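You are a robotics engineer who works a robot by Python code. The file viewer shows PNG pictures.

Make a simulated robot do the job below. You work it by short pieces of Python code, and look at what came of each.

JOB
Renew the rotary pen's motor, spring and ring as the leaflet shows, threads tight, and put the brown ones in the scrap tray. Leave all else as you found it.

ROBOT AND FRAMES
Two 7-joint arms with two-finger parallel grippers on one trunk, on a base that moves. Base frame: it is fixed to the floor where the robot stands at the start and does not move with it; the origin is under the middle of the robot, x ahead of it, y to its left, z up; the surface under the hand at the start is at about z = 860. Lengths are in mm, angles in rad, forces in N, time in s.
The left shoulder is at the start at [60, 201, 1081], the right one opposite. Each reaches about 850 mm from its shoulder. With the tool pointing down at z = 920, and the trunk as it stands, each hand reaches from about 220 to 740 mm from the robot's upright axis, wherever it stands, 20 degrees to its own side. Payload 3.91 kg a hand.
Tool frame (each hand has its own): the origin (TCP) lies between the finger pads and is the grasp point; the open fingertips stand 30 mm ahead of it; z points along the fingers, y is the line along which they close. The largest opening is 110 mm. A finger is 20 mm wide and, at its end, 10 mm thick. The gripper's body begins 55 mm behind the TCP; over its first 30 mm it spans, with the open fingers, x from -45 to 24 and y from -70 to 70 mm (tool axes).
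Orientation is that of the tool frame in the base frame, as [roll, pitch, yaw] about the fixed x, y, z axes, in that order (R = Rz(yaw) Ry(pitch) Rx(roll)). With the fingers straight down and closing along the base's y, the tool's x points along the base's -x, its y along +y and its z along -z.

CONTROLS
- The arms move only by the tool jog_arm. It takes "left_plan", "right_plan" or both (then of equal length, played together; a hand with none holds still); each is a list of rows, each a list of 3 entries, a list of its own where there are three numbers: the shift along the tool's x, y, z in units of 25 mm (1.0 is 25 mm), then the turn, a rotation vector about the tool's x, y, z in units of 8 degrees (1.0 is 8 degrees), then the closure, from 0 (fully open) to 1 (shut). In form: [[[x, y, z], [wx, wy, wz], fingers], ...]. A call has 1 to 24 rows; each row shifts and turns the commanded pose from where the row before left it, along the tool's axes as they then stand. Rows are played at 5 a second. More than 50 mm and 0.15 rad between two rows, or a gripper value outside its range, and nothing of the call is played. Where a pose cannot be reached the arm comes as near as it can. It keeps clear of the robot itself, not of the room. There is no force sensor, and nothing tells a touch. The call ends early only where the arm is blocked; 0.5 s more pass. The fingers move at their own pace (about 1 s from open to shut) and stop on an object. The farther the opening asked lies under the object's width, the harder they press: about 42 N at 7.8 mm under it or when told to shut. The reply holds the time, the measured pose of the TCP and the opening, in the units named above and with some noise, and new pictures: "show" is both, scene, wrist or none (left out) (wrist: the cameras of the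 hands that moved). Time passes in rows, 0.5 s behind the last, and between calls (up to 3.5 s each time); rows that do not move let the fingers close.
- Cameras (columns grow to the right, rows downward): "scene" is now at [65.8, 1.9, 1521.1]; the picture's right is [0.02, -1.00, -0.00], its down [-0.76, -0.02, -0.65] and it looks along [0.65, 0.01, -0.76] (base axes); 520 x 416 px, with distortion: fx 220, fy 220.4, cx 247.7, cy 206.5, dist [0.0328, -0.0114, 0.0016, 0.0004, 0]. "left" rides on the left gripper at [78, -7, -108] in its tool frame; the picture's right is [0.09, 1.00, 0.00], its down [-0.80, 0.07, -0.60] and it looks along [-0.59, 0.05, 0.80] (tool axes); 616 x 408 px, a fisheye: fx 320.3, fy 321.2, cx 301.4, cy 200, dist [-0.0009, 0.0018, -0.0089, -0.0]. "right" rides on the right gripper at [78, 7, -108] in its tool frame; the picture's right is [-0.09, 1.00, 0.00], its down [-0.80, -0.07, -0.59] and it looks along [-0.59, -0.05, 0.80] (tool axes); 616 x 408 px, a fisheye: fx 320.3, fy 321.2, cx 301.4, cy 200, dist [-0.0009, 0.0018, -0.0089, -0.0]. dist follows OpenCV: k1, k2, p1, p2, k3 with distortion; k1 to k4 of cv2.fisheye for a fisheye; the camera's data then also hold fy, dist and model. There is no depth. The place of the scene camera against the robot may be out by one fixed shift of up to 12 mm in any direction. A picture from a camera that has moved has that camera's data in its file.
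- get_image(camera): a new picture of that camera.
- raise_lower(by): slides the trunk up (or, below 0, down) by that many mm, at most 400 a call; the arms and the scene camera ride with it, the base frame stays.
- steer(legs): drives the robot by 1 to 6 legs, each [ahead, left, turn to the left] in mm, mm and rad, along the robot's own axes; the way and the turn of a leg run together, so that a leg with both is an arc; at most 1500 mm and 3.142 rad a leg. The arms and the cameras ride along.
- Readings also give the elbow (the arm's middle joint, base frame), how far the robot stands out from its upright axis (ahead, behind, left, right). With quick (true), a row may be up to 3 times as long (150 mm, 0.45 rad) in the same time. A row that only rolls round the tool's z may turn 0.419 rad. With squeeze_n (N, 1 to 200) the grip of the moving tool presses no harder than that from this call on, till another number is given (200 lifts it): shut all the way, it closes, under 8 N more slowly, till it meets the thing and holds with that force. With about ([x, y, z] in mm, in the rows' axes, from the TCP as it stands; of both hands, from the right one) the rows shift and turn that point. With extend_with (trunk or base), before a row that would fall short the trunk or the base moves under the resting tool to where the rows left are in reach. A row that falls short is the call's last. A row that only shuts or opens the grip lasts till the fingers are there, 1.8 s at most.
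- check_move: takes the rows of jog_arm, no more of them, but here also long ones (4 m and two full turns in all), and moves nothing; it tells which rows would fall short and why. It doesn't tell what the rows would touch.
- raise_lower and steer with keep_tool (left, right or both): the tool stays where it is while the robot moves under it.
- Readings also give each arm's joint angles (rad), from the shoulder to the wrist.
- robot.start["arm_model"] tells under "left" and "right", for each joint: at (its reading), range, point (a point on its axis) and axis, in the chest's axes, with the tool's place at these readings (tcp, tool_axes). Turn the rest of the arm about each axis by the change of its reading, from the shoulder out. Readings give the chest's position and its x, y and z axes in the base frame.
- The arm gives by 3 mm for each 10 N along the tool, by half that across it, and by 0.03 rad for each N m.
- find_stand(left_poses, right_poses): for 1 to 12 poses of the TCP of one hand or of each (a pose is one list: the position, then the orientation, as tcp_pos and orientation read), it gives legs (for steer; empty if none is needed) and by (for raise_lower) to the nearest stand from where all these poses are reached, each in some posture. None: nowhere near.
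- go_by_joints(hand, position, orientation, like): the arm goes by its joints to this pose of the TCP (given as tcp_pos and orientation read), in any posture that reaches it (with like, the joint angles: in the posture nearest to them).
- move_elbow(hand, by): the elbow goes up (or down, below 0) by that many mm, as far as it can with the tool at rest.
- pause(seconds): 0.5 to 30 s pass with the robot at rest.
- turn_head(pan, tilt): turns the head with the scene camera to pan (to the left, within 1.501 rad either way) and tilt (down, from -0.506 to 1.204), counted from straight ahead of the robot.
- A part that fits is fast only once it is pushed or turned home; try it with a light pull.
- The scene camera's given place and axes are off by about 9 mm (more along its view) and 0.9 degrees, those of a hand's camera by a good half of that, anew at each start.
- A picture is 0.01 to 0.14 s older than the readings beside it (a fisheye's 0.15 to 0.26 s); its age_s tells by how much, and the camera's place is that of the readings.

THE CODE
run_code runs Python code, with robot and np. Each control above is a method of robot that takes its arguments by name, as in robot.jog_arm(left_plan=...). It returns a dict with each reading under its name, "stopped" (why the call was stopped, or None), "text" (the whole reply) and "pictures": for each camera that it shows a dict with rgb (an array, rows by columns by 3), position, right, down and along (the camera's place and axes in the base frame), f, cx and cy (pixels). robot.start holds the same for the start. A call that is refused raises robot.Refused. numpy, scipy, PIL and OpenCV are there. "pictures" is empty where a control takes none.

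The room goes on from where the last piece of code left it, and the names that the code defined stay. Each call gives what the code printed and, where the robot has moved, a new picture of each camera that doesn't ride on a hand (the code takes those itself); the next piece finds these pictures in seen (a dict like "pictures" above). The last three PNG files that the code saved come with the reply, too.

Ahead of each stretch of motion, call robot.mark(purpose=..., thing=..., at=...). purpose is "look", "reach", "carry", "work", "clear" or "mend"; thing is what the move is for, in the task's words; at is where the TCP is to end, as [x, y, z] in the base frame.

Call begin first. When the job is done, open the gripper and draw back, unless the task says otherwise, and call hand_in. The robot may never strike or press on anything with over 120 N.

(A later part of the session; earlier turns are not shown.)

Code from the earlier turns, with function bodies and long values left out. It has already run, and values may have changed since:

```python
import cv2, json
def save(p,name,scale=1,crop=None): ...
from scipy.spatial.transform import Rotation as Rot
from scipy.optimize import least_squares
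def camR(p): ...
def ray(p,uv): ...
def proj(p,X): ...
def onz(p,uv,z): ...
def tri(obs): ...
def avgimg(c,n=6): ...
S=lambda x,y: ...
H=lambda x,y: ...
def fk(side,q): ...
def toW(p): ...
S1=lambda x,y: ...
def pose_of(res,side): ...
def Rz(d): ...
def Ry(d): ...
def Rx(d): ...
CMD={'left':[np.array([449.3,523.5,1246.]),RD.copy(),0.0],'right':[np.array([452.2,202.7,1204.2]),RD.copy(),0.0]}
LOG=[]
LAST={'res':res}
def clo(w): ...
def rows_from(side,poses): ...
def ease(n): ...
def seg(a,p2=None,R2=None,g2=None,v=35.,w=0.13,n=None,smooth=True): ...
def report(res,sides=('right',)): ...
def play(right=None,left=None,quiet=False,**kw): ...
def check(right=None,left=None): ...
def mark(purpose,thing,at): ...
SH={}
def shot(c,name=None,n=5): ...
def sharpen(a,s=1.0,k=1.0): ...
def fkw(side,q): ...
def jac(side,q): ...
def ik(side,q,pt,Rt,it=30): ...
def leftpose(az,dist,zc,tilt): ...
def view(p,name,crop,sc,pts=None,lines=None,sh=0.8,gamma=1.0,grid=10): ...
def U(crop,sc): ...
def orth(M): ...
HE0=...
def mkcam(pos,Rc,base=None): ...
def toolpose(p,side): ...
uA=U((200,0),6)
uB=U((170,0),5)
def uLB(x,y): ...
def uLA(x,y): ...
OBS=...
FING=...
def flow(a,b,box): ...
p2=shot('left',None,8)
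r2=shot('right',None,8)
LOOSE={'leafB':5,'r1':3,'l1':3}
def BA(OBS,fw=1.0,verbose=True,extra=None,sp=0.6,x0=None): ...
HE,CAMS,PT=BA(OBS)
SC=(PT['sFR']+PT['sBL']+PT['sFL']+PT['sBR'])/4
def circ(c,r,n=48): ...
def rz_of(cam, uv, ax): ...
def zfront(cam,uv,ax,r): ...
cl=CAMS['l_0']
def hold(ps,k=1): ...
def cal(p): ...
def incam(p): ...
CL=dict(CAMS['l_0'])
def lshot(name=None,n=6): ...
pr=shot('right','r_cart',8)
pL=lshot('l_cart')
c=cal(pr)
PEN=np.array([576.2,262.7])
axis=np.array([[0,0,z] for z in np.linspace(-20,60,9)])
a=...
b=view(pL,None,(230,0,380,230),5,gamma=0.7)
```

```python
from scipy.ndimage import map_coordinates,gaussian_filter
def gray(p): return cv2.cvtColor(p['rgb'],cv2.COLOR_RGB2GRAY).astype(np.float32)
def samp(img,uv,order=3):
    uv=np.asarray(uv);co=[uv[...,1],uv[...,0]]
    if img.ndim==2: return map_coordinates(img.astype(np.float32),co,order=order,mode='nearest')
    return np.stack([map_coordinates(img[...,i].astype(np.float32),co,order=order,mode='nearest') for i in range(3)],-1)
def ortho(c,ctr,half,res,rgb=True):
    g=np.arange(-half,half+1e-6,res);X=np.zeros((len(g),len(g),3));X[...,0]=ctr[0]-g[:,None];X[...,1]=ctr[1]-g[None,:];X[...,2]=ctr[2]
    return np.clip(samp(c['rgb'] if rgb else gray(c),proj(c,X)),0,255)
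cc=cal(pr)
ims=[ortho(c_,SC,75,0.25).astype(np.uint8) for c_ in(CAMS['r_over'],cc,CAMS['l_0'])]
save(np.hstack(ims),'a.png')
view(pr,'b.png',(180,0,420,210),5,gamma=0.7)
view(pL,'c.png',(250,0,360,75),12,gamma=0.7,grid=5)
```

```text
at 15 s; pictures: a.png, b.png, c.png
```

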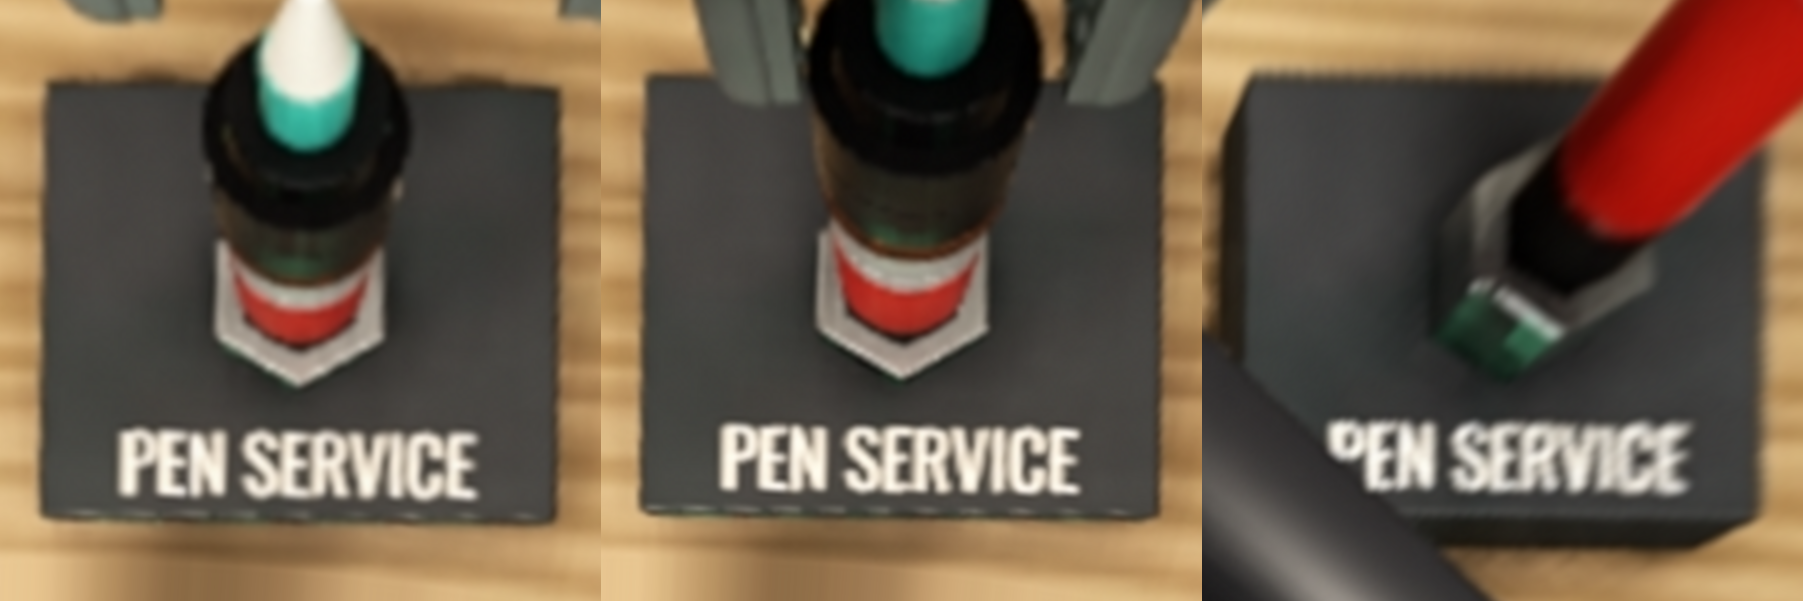

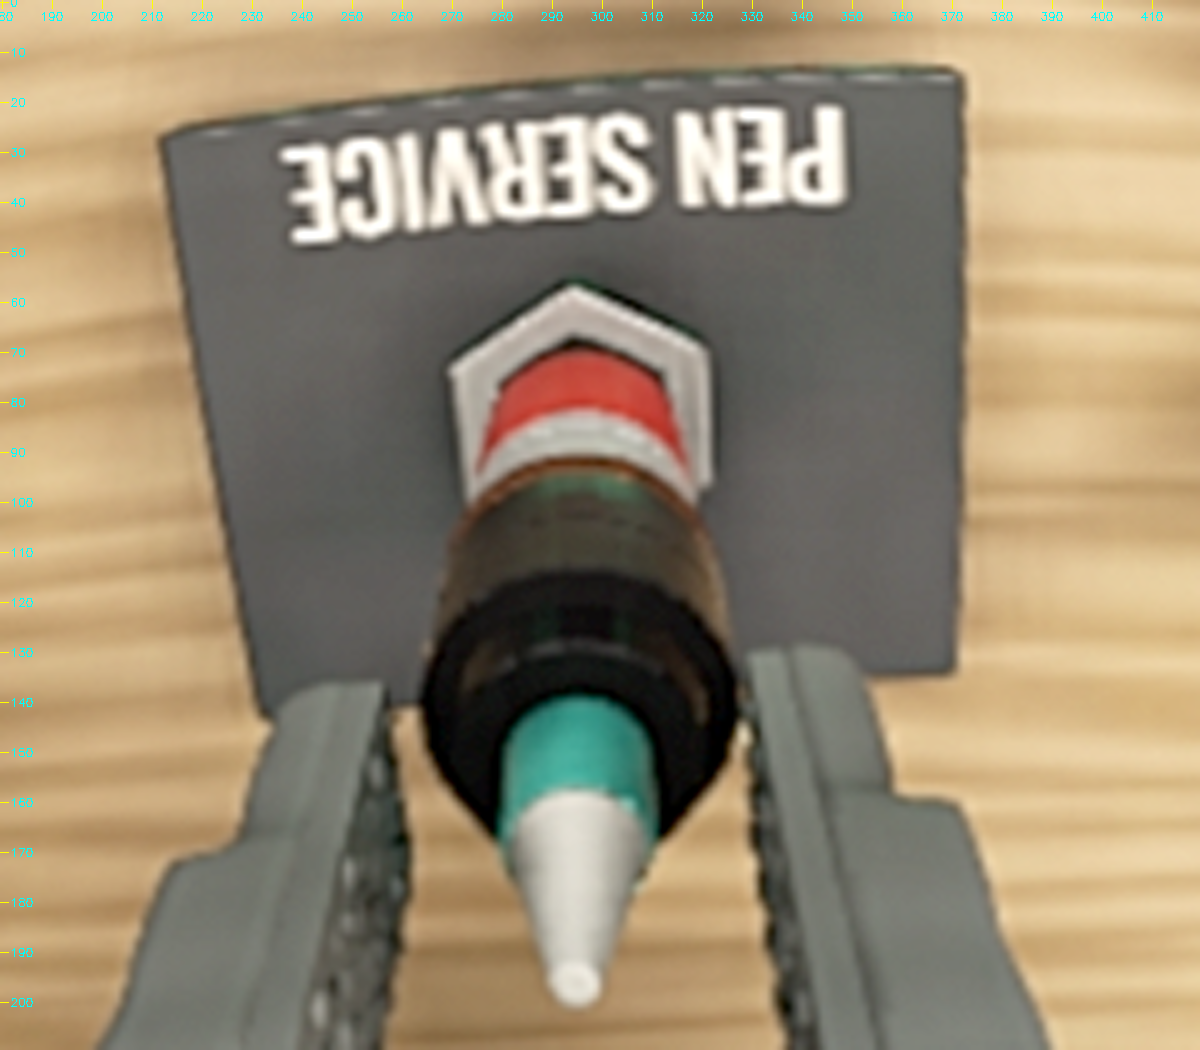

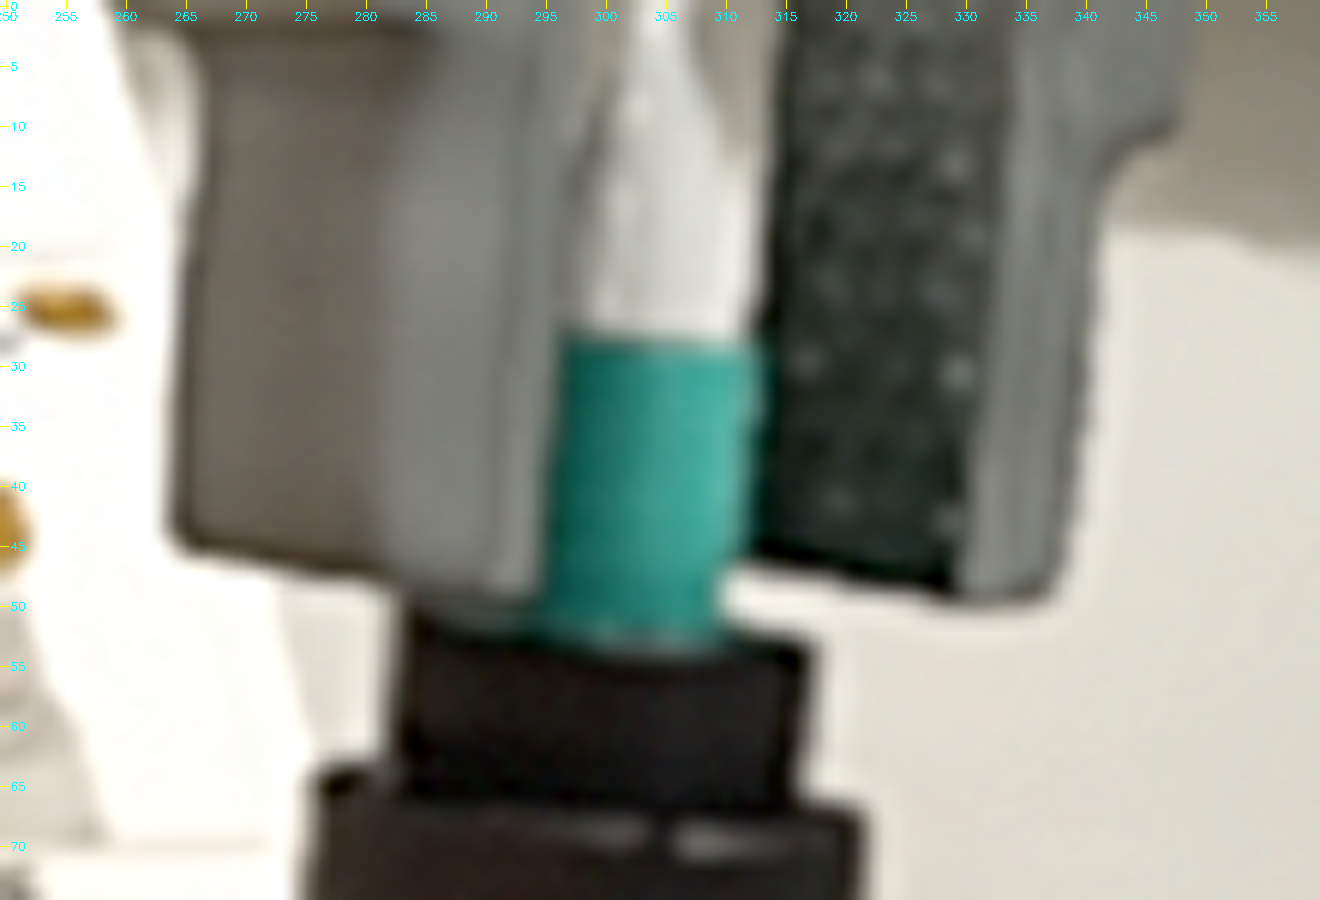

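```python
def match(cA,cB,X,half=8,res=0.3,search=4):
    T=ortho(cA,X,half,res,False).astype(np.float32);I=ortho(cB,X,half+search,res,False).astype(np.float32)
    m=cv2.matchTemplate(I,T,cv2.TM_CCOEFF_NORMED);j,i=np.unravel_index(m.argmax(),m.shape)
    M=np.array([[1,0,i],[0,1,j]],np.float32)
    try: c_,M=cv2.findTransformECC(T,I,M,cv2.MOTION_TRANSLATION,(3,50,1e-5),None,5)
    except cv2.error: c_=0
    d=np.array([M[1,2],M[0,2]])*res-search
    return proj(cB,np.array(X)-[d[0],d[1],0]),c_
ref=CAMS['r_over']
TX={'t1':[535.5,294,874],'t2':[535.5,264,874],'t3':[535.5,230,874]}
CAMS['r_cart']=cc;CAMS['l_cart']=mkcam(CL['position'],camR(CL),SH['l_cart'])
u5=U((180,0),5);u12=U((250,0),12)
OBS['r_cart']={'sFR':u5(161,142),'sFL':u5(964,76),'sBL':u5(955,672),'tip':u5(577,984),'hexF':u5(575,284),'hexFR':u5(450,369),'hexFL':u5(711,349),'hexBL':u5(714,487)}
OBS['r_over'].update({'hexFR':uA(476,359),'hexFL':uA(740,345),'hexBL':uA(743,484)})
OBS['l_0'].update({'hexFR':uB(735,988),'hexFL':uB(543,1066),'hexBL':uB(451,1003)})
for k,X in TX.items():
    OBS['r_over'][k]=proj(ref,X)
    for v in('r_cart','l_0','r1'):
        if v=='l_0' and k=='t1': continue
        uv,c_=match(ref,CAMS[v],X,half=10);print(k,v,uv,round(c_,3));OBS[v][k]=uv
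def pixmatch(a,b,uv,h=9):
    x,y=int(round(uv[0])),int(round(uv[1]));f_=flow(a,b,(max(x-h,0),max(y-h,0),x+h+1,y+h+1));return np.array(uv)+f_[:2]
OBS['l_cart']={k:pixmatch(SH['l_0'],SH['l_cart'],uv) for k,uv in OBS['l_0'].items()}
print({k:np.round(OBS['l_cart'][k]-OBS['l_0'][k],2) for k in OBS['l_0']})
FING+= [('right',(10,-13.2,30),u5(383,682)),('right',(10,13.2,30),u5(747,650))]
def extra(g,cams,he):
    c=cams['r_cart'];Rt=camR(c)@he['right'][1].T;pt=c['position']-Rt@he['right'][0];r=[]
    for Xf,uv in[((9.3,14.1,30),u12(538,594)),((9.3,-14.1,30),u12(960,592)),((-9.3,-14.1,30),u12(755,556))]:
        r.append((proj(cams['l_cart'],pt+Rt@np.array(Xf))-uv)/0.7)
    ctr=(g('sFR')+g('sBL')+g('sFL')+g('sBR'))/4
    r.append((g('tip')[:2]-ctr[:2])/0.5);r.append(((g('hexFR')+g('hexBL'))/2-ctr)[:2]/0.4)
    z=np.array([g(k)[2] for k in('hexF','hexFR','hexFL','hexBL')]);r.append((z-z.mean())/0.2)
    z=np.array([g(k)[2] for k in TX]);r.append((z-z.mean())/0.1)
    extra.last=r;extra.pt=pt,Rt
    return r
HE,CAMS,PT=BA(OBS,extra=extra)
print(extra.last,extra.pt)
SC=(PT['sFR']+PT['sBL']+PT['sFL']+PT['sBR'])/4;print(SC)
```

```text
t1 r_cart [330.907  30.513] 0.986
t1 r1 [364.912 100.936] 0.892
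t2 r_cart [292.947  33.1  ] 0.982
t2 l_0 [322.252 234.989] 0.972
t2 r1 [344.019 101.871] 0.853
t3 r_cart [250.573  37.756] 0.991
t3 l_0 [350.425 219.399] 0.954
t3 r1 [319.782 103.489] 0.865
{'sBL': array([-0.36,  0.08]), 'sFR': array([-0.86,  0.02]), 'mtip': array([-0.63,  0.21]), 'ring': array([-0.73,  0.13]), 'h1': array([-0.43,  0.04]), 'h2': array([-0.49,  0.11]), 'h3': array([-0.49,  0.08]), 'kTL': array([-0.51,  0.3 ]), 'kTR': array([-0.74,  0.3 ]), 'kBL': array([-0.34,  0.09]), 'kC': array([-0.39,  0.18]), 'matFR': array([-0.6 , -0.11]), 'matBR': array([-0.14,  0.19]), 'hexF': array([-0.72, -0.08]), 'hexFR': array([-0.61, -0.08]), 'hexFL': array([-0.2,  0.1]), 'hexBL': array([-0.59,  0.04]), 't2': array([-0.89,  0.02]), 't3': array([-0.74,  0.06])}
he [-8.174  0.999  5.391 -0.017  2.056 -0.249 -1.857  3.255  3.471 -0.081 -1.228  0.86   1.204  0.44   0.23   0.643 -0.641  1.24 ] 
sig [0.536 0.386 0.69  0.475 0.445 0.401 0.539 0.399 0.779 0.452 0.389 0.369 1.143 1.505 0.477 0.745 0.121 0.239] cost 109.28090999896305
{'r_over': 0.24, 'l_0': 0.15, 'r1': 0.38, 'l1': 0.17, 'l00': 0.3, 'r00': 0.26, 'leafB': 0.21, 'r_cart': 0.26, 'l_cart': 0.18, 'f': [[-0.2, -0.5], [-0.6, 0.9], [0.7, -0.4], [-0.2, -0.9], [-0.5, -0.3], [-0.3, -0.3], [0.2, -0.0], [1.0, 0.6], [-0.2, -0.1], [0.8, -0.5], [-0.5, 0.4], [-0.1, 0.3], [5.1, -0.1], [-4.6, 1.2]]}
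h1 [ 592.  -136.1  874. ]; h2 [ 482.6 -134.1  870.7]; h3 [ 481.9 -213.7  871.8]; hexBL [588.6 283.4 886.7]; hexF [553.6 263.8 887.2]; hexFL [565.3 283.9 887.2]; hexFR [564.8 243.  887. ]; kBL [764.8 201.2 875.4]; kC [781.4 160.9 904.1]; kTL [800.6 199.5 932.3]; kTR [801. 119. 932.]; lBL [760.8 511.3 865.2]; lBR [755.7  91.7 866.7]; matBL [763.1  80.5 871. ]; matBR [ 758.  -355.5  871.4]; matFR [ 423.3 -354.9  868.3]; mtip [484.7  24.2 906. ]; ring [634.2  22.8 872.7]; sBL [631.7 326.4 873.1]; sBR [630.3 198.  873.1]; sFL [523.9 327.9 873.1]; sFR [522.6 199.4 873.1]; spr [559.3  24.  874.2]; t1 [536.1 294.  875.2]; t2 [536.2 264.1 875.2]; t3 [536.2 230.1 875.2]; tip [ 577.1  263.2 1038.4]; 
r_over [ 0.514 -0.666 -0.516  0.04  -0.143  0.212]
l_0 [ 0.196  0.091  0.305  0.052 -0.146  0.064]
r1 [ 0.314  2.806  2.163 -0.426 -0.725  0.2  ]
l1 [ 0.601  2.568 -0.092 -0.144  0.086  1.578]
l00 [ 0.079 -0.017  0.168 -0.205 -0.209  0.21 ]
r00 [-0.052  0.027 -0.178  0.08   0.066 -0.134]
leafB [ 0.15   0.562  5.734  0.238 -1.433  0.461]
r_cart [-0.37  -0.112 -0.463  0.019  0.244 -0.2  ]
l_cart [-0.488  0.101  0.273 -0.015 -0.062 -0.104]
[array([ 2.401, -0.968]), array([-3.914,  0.431]), array([-6.839,  0.176]), array([-0.116,  0.454]), array([-1.109,  0.642]), array([ 1.098, -0.274,  0.638, -1.462]), array([ 0.041, -0.012, -0.029])] (array([ 575.379,  262.789, 1035.177]), array([[-1.   ,  0.002,  0.   ],
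       [ 0.002,  1.   ,  0.002],
       [-0.   ,  0.002, -1.   ]]))
[577.12  262.948 873.097]
at 15 s; pictures: none, as the robot has not moved
```

```python
FING=FING[:-2]+[('right',(10,-15.4,30),u5(383,682)),('right',(10,15.4,30),u5(747,650))]
def extra(g,cams,he):
    c=cams['r_cart'];Rt=camR(c)@he['right'][1].T;pt=c['position']-Rt@he['right'][0];r=[]
    for Xf,uv in[((9.3,16.4,30.3),u12(538,594)),((9.3,-16.4,30.3),u12(960,592)),((-9.3,-16.4,30.3),u12(755,556))]:
        r.append((proj(cams['l_cart'],pt+Rt@np.array(Xf))-uv)/0.7)
    ctr=(g('sFR')+g('sBL')+g('sFL')+g('sBR'))/4
    r.append((g('tip')[:2]-ctr[:2])/0.5);r.append(((g('hexFR')+g('hexBL'))/2-ctr)[:2]/0.4)
    z=np.array([g(k)[2] for k in('hexF','hexFR','hexFL','hexBL')]);r.append((z-z.mean())/0.2)
    z=np.array([g(k)[2] for k in TX]);r.append((z-z.mean())/0.1)
    extra.last=r;extra.pt=pt,Rt
    return r
HE,CAMS,PT=BA(OBS,extra=extra)
print(extra.last,extra.pt)
SC=(PT['sFR']+PT['sBL']+PT['sFL']+PT['sBR'])/4;print(SC)
```

```text
he [-8.595  1.01   5.692 -0.018  2.026 -0.252 -2.237  3.211  3.665 -0.071 -1.183  0.837  1.05   0.173  0.207  0.187 -0.682  0.953] 
sig [0.503 0.368 0.679 0.465 0.441 0.404 0.499 0.394 0.756 0.45  0.385 0.364 1.128 1.495 0.476 0.683 0.118 0.185] cost 77.57372272410115
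{'r_over': 0.24, 'l_0': 0.15, 'r1': 0.38, 'l1': 0.17, 'l00': 0.3, 'r00': 0.26, 'leafB': 0.21, 'r_cart': 0.26, 'l_cart': 0.18, 'f': [[-0.3, -0.6], [-0.7, 0.9], [0.7, -0.5], [-0.2, -0.9], [-0.2, -0.4], [-0.1, -0.4], [-0.3, -0.1], [0.6, 0.7], [-0.1, -0.1], [0.8, -0.5], [-0.5, 0.4], [-0.1, 0.3], [0.7, 0.3], [-0.3, 0.9]]}
h1 [ 592.3 -136.4  873.6]; h2 [ 482.9 -134.4  870.4]; h3 [ 482.1 -213.9  871.5]; hexBL [588.9 283.2 886.3]; hexF [554.  263.6 886.8]; hexFL [565.6 283.7 886.7]; hexFR [565.2 242.8 886.5]; kBL [765.2 201.  874.9]; kC [781.9 160.7 903.7]; kTL [801.1 199.3 931.8]; kTR [801.5 118.8 931.6]; lBL [761.2 511.3 864.7]; lBR [756.1  91.5 866.2]; matBL [763.5  80.2 870.6]; matBR [ 758.4 -355.8  871. ]; matFR [ 423.5 -355.2  868.1]; mtip [485.   24.  905.6]; ring [634.5  22.5 872.3]; sBL [632.1 326.3 872.7]; sBR [630.7 197.8 872.6]; sFL [524.3 327.8 872.6]; sFR [522.9 199.2 872.6]; spr [559.6  23.7 873.8]; t1 [536.4 293.9 874.7]; t2 [536.5 263.9 874.7]; t3 [536.6 229.9 874.7]; tip [ 577.4  263.  1038. ]; 
r_over [ 0.443 -0.808 -0.508  0.042 -0.124  0.209]
l_0 [ 0.285  0.196  0.281  0.046 -0.14   0.082]
r1 [ 0.195  2.652  2.233 -0.42  -0.704  0.204]
l1 [ 0.541  2.582 -0.09  -0.181  0.1    1.52 ]
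l00 [ 0.071 -0.014  0.181 -0.22  -0.21   0.199]
r00 [-0.048  0.018 -0.172  0.067  0.056 -0.124]
leafB [ 0.075  0.515  5.51   0.194 -1.346  0.439]
r_cart [-0.474 -0.268 -0.447  0.037  0.232 -0.138]
l_cart [-0.39   0.232  0.255 -0.029 -0.044 -0.097]
[array([-0.683, -1.107]), array([0.12 , 0.529]), array([-2.851,  0.216]), array([-0.105,  0.471]), array([-1.085,  0.646]), array([ 1.1  , -0.264,  0.635, -1.471]), array([ 0.041, -0.017, -0.024])] (array([ 575.275,  262.633, 1035.193]), array([[-1.   ,  0.002,  0.   ],
       [ 0.002,  1.   ,  0.002],
       [-0.   ,  0.002, -1.   ]]))
[577.489 262.773 872.616]
at 15 s; pictures: none, as the robot has not moved
```

```python
PEN=np.array([577.4,262.9]);CL=dict(CAMS['l_cart']);LREF=dict(CAMS['l_cart'])
LBOX=[(120,70,175,130),(205,72,262,135),(180,195,215,225),(335,205,390,235),(372,128,402,150),(470,152,500,192),(440,95,550,165),(60,40,110,100)]
def lreg(p,verbose=False):
    # re-register the resting left camera on fixed landmarks
    obs=[];Xs=[]
    L={'kC':12,'sBL':9,'sFR':9,'t3':12,'t2':9,'matFR':8,'matBR':8,'kTL':8,'kBL':8,'h3':7}
    for k,h in L.items():
        uv=np.array(OBS['l_cart'][k]);x,y=int(round(uv[0])),int(round(uv[1]))
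        try: f_=flow(LREF,p,(x-h,y-h,x+h+1,y+h+1))
        except cv2.error: continue
        if f_[2]>0.95 and np.abs(f_[:2]).max()<5: Xs.append(PT[k]);obs.append(proj(LREF,PT[k])+f_[:2])
    Xs=np.array(Xs);obs=np.array(obs)
    def mk(x): return mkcam(LREF['position']+x[:3],Rot.from_rotvec(x[3:]/200).as_matrix()@camR(LREF),p)
    sol=least_squares(lambda x:np.r_[((proj(mk(x),Xs)-obs)/0.15).ravel(),x/0.5],np.zeros(6),loss='soft_l1')
    c=mk(sol.x);c['reg']=(len(Xs),sol.x)
    if verbose: print('lreg',len(Xs),sol.x,np.abs(proj(c,Xs)-obs).max())
    return c
def lshot(name=None,n=6):
    c=lreg(shot('left',None,n))
    if name: SH[name]=c
    return c
def go(p=None,R=None,g=None,k=0,**kw):
    a={x:kw.pop(x) for x in('v','w','n','smooth') if x in kw}
    return play(right=hold(seg(CMD['right'],p,R,g,**a),k),**kw)
def rel(dx=0,dy=0,dz=0): return CMD['right'][0]+[dx,dy,dz]
def still(g,k=1): return [(CMD['right'][0].copy(),CMD['right'][1].copy(),g)]*k
mark('reach','cartridge of the pen',[578.5,263.6,1033.5])
ps=seg(CMD['right'],[578.5,263.6,1033.5],n=1);ps.append((ps[-1][0],ps[-1][1],1.0))
play(right=hold(ps,1),squeeze_n=20)
def both(nm,rc=(230,20,380,250),lc=(230,0,380,230),sc=5,rl=None,ll=None,fn='a.png',gamma=0.7):
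    global pr,pL
    pr=shot('right','r_'+nm,6);pL=lshot('l_'+nm)
    a=view(pr,None,rc,sc,gamma=gamma,lines=rl(pr) if rl else None);b=view(pL,None,lc,sc,gamma=gamma,lines=ll(pL) if ll else None)
    h=max(a.shape[0],b.shape[0]);pad=lambda z:np.vstack([z,np.zeros((h-z.shape[0],z.shape[1],3),np.uint8)])
    save(np.hstack([pad(a),pad(b)]),fn)
both('cart_g');print(pL['reg'],cal(pr)['tool'][0])
```

```text
right t 16.6 cmd [ 578.5  263.6 1033.5] err [-1.2 -1.4  0. ] rot [ 0.002  0.005 -0.001] w 12.6 q [0.012, 0.784, 0.548, 1.307, -0.709, 1.365, 0.661] chz 1080.4
(10, array([ 0.058,  0.133,  0.081,  0.042,  0.073, -0.07 ])) [ 577.925  261.982 1034.359]
at 17 s; pictures: scene, a.png
```

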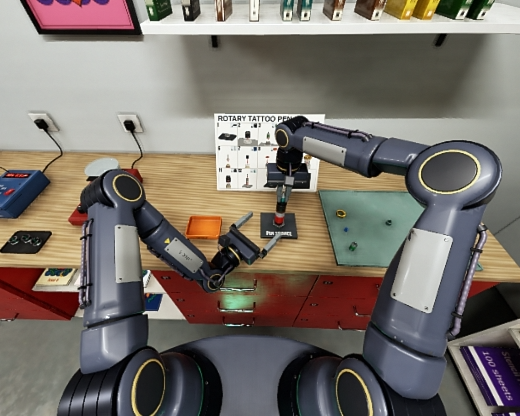

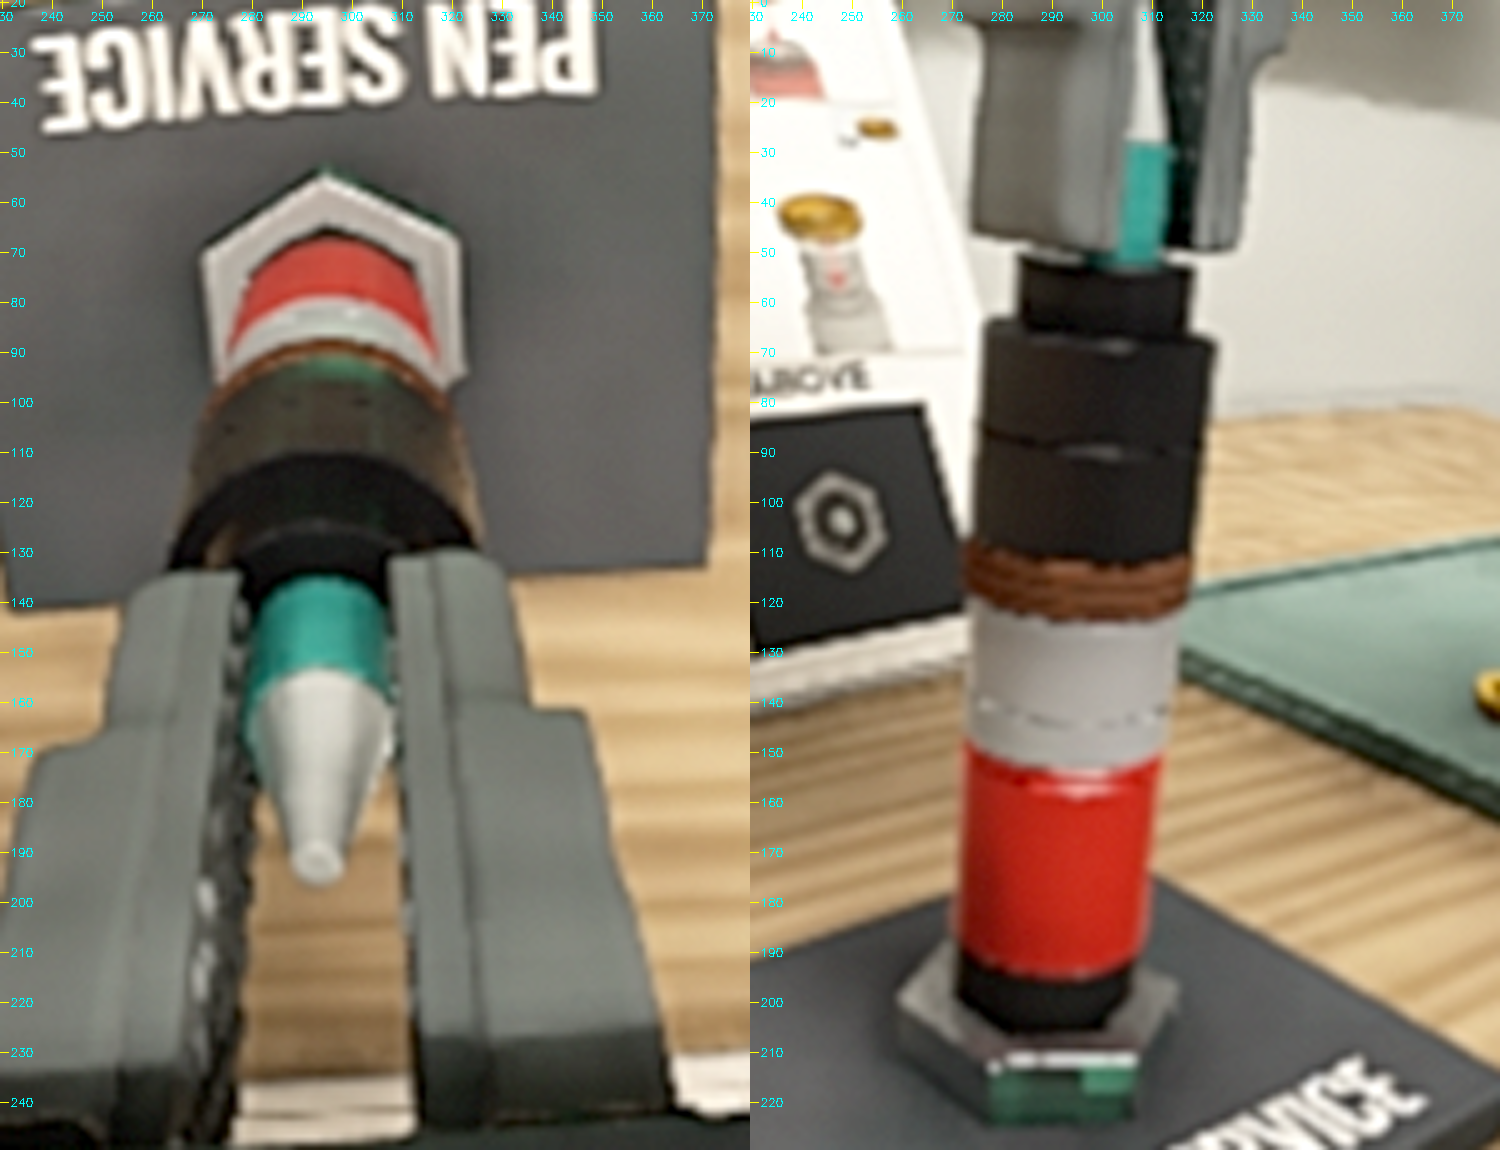

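```python
REC={}
REC['cart']={'cmd':CMD['right'][0].copy(),'R':CMD['right'][1].copy()}
mark('work','cartridge of the pen',rel(dz=6))
go(rel(dz=6),n=3,k=1)
both('cart_p1');print(pL['reg'],cal(pr)['tool'][0])
```

```text
right t 17.9 cmd [ 578.5  263.6 1039.5] err [-2.3 -0.4  0.5] rot [ 0.003 -0.003 -0.001] w 12.5 q [0.023, 0.78, 0.576, 1.307, -0.724, 1.379, 0.672] chz 1080.4
(10, array([-0.067, -0.003,  0.048,  0.02 , -0.037, -0.025])) [ 576.829  263.175 1040.542]
at 18 s; pictures: scene, a.png
```

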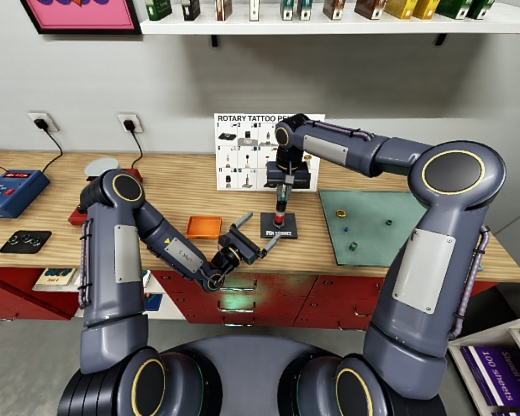

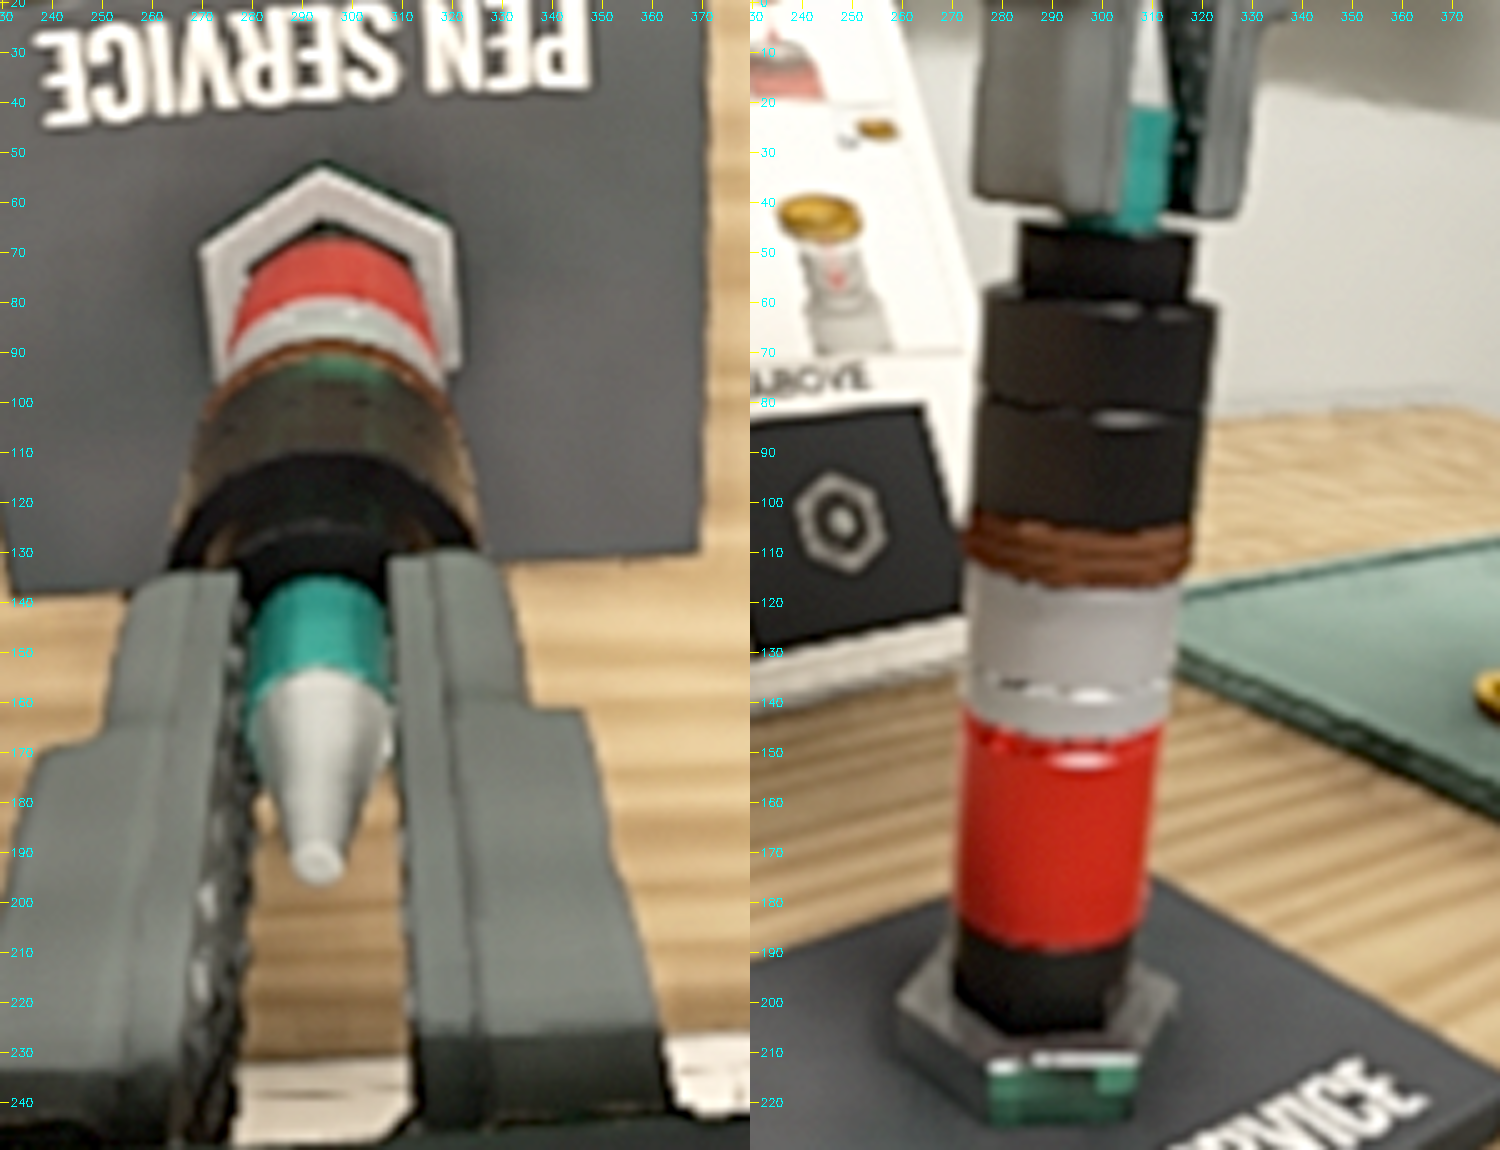

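```python
def tool_of(c):
    h=HE[c['cam']];Rt=camR(c)@h[1].T;return c['position']-Rt@h[0],Rt
pa,Ra=tool_of(pL);LVIEW=[CMD['left'][0].copy(),CMD['left'][1].copy()]
eL=pa-CMD['left'][0];eR=Ra@CMD['left'][1].T
print(eL,Rot.from_matrix(eR).as_rotvec())
def leftgrip(z,tilt,zt=18,az=43):
    _,R=leftpose(az,200,1000,tilt)
    return np.r_[PEN,z]-zt*R[:,2]-eL,eR.T@R
pg,Rg=leftgrip(942.8,0);print(pg)
L=seg(CMD['left'],pg,Rg,clo(48),v=22)
check(left=L)
mark('reach','frame of the pen (to steady it)',pg)
play(right=seg(CMD['right'],rel(dz=-6),n=2),left=hold(L,3))
p=shot('left','l_fr0');ci=incam(p)
def sil(c,ax,r,z0,z1,n=12):
    v=np.array(ax[:2])-c['position'][:2];d=np.linalg.norm(v);u=v/d;t=np.array([-u[1],u[0]]);a=r/d
    return [proj(c,np.array([[*(np.array(ax[:2])-u*r*a+s_*t*r*np.sqrt(1-a*a)),z] for z in np.linspace(z0,z1,n)])) for s_ in(1,-1)]
c=cal(p)
view(p,'a.png',(170,0,440,270),4,gamma=0.8,lines=[proj(ci,np.array([[x,0,18] for x in np.linspace(-40,70,12)]))]+[(q,(255,0,0)) for q in sil(c,PEN,15,900,990)])
```

```text
[-2.55   1.789  0.758] [-0.005  0.002 -0.001]
[566.785 273.387 942.042]
every row is in reach
right t 19.7 cmd [ 578.5  263.6 1033.5] err [-0.4 -0.9 -0.1] rot [ 0.004 -0.003 -0.001] w 12.5 q [0.024, 0.784, 0.572, 1.316, -0.728, 1.365, 0.675] chz 1080.4
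left t 19.7 cmd [566.8 273.4 942. ] err [-1.7  1.8 -0.7] rot [-0.002  0.001 -0.004] w 48.2 q [0.0, 1.211, 0.318, 1.909, 2.608, 1.143, -0.506] chz 1080.4
at 20 s; pictures: scene, a.png
```

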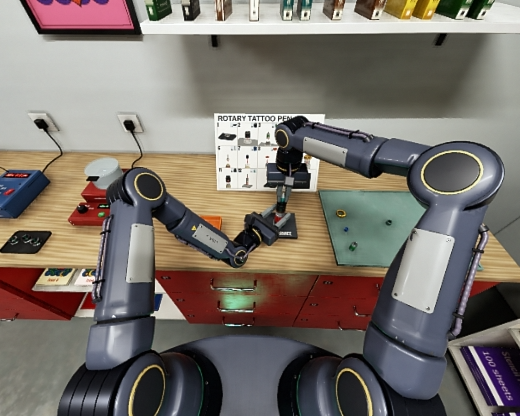

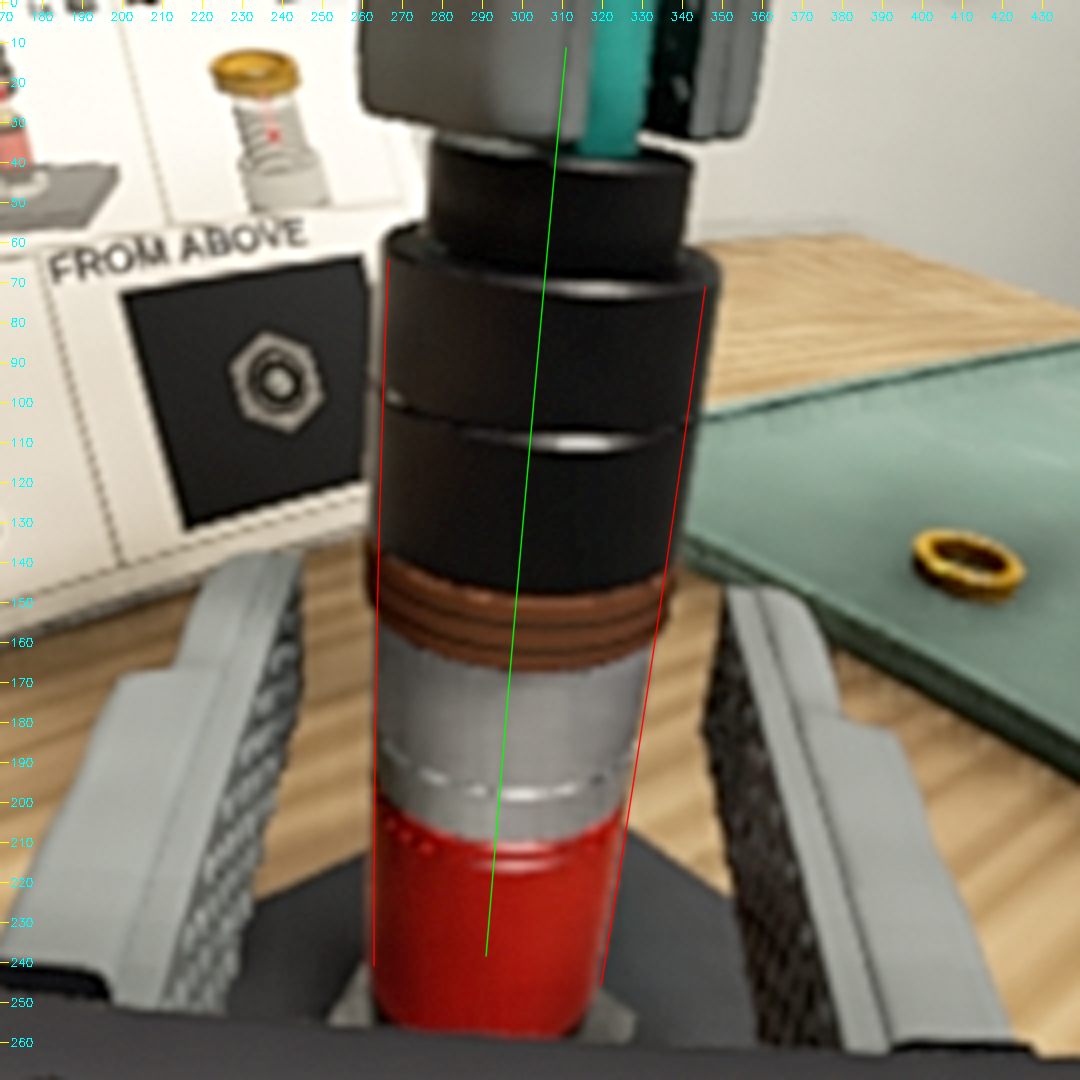

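```python
def onplane(c,uv,i,val):
    d=ray(c,uv);return c['position']+d*(val-c['position'][i])/d[i]
print('ring bottom',onplane(ci,(297,167.3),2,2),'red top',onplane(ci,(293,210.5),2,3))
def lgrip(g,k=0,**kw): return play(left=[(CMD['left'][0].copy(),CMD['left'][1].copy(),g)]*(1+k),**kw)
lgrip(1.0,squeeze_n=40)
mark('work','cartridge of the pen',rel(dz=5))
go(rel(dz=5),n=3,k=1)
def both2(nm,rc=(230,20,380,250),lc=(220,0,400,230),sc=5,fn='a.png',gamma=0.7,rl=None,ll=None):
    global pr,pL
    pr=shot('right','r_'+nm,6);pL=shot('left','l_'+nm,6)
    a=view(pr,None,rc,sc,gamma=gamma,lines=rl(pr) if rl else None);b=view(pL,None,lc,sc,gamma=gamma,lines=ll(pL) if ll else None)
    h=max(a.shape[0],b.shape[0]);pad=lambda z:np.vstack([z,np.zeros((h-z.shape[0],z.shape[1],3),np.uint8)])
    save(np.hstack([pad(a),pad(b)]),fn)
both2('cart_p2');report(LAST['res'],['left'])
```

```text
ring bottom [12.738 -0.495  2.   ] red top [-9.291 -0.606  3.   ]
left t 20.7 cmd [566.8 273.4 942. ] err [-1.6  1.4 -0.5] rot [-0.002  0.004 -0.001] w 29.0 q [-0.002, 1.21, 0.318, 1.909, 2.611, 1.14, -0.504] chz 1080.4
right t 21.7 cmd [ 578.5  263.6 1038.5] err [-1.3 -0.7 -2.7] rot [ 0.003 -0.003 -0.001] w 12.5 q [0.023, 0.782, 0.572, 1.311, -0.726, 1.372, 0.674] chz 1080.4
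left t 21.7 cmd [566.8 273.4 942. ] err [-2.1  1.3  2.6] rot [-0.005  0.002 -0.002] w 29.0 q [-0.002, 1.206, 0.321, 1.911, 2.613, 1.14, -0.504] chz 1080.4
at 22 s; pictures: scene, a.png
```

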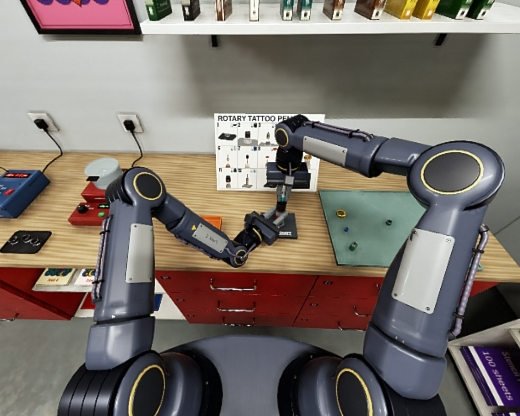

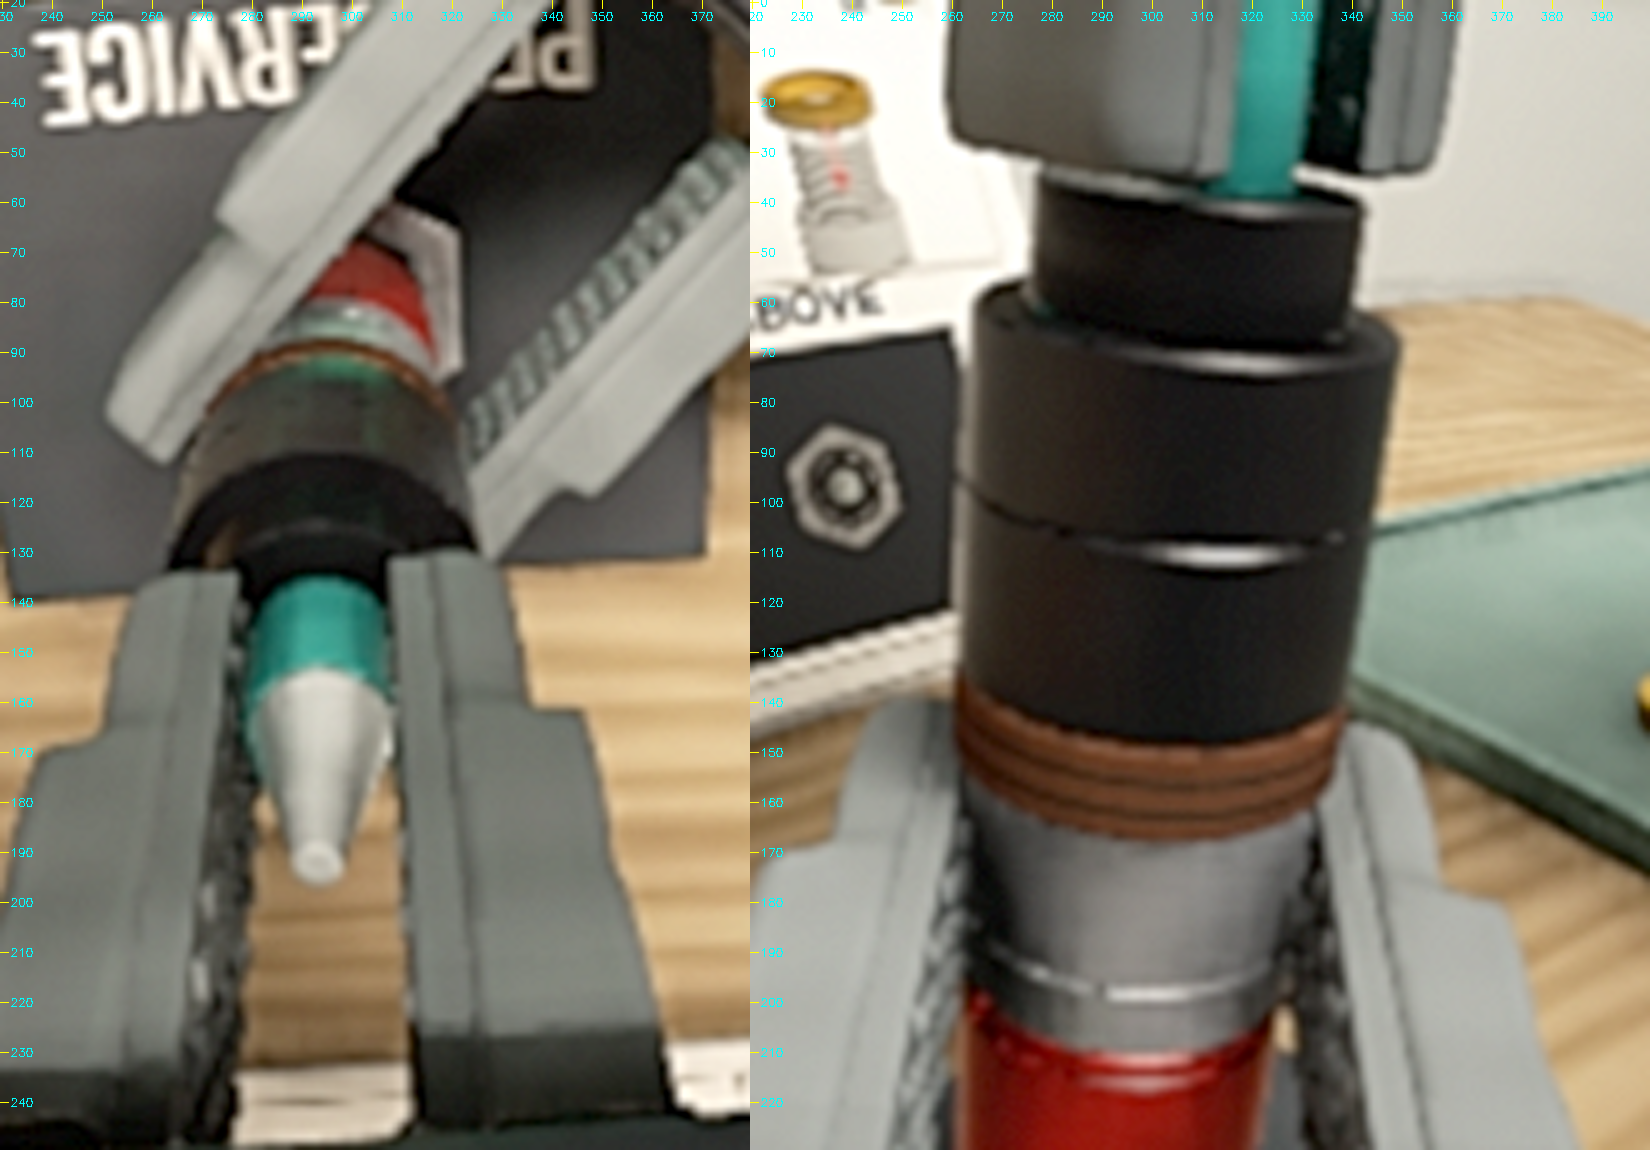

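```python
def yaw_of(R): return np.degrees(np.arctan2(-R[1,0],-R[0,0]))
def roll(deg,dz=0,step=8.4,k=0,g=None,dxy=(0,0)):
    p,R,g0=CMD['right'];n=int(np.ceil(abs(deg)/step))
    return hold([(p+np.array([dxy[0],dxy[1],dz])*s,Rz(deg*s)@R,g0 if g is None else g0+(g-g0)*s) for s in np.arange(1,n+1)/n],k)
mark('work','cartridge of the pen',rel(dz=-2))
play(right=roll(42,-2,k=1))
both2('cart_t1',rc=(200,20,380,250));report(LAST['res'],['left'])
```

```text
right t 23.3 cmd [ 578.5  263.6 1036.5] err [-2.5 -1.8  0.1] rot [0.004 0.001 0.002] w 12.5 q [0.094, 0.82, 0.707, 1.316, -0.819, 1.414, -0.012] chz 1082.0
left t 23.3 cmd [566.8 273.4 942. ] err [-3.  -0.3  1.9] rot [-0.003  0.    -0.003] w 29.0 q [-0.002, 1.213, 0.318, 1.909, 2.609, 1.143, -0.506] chz 1082.0
at 23 s; pictures: scene, a.png
```

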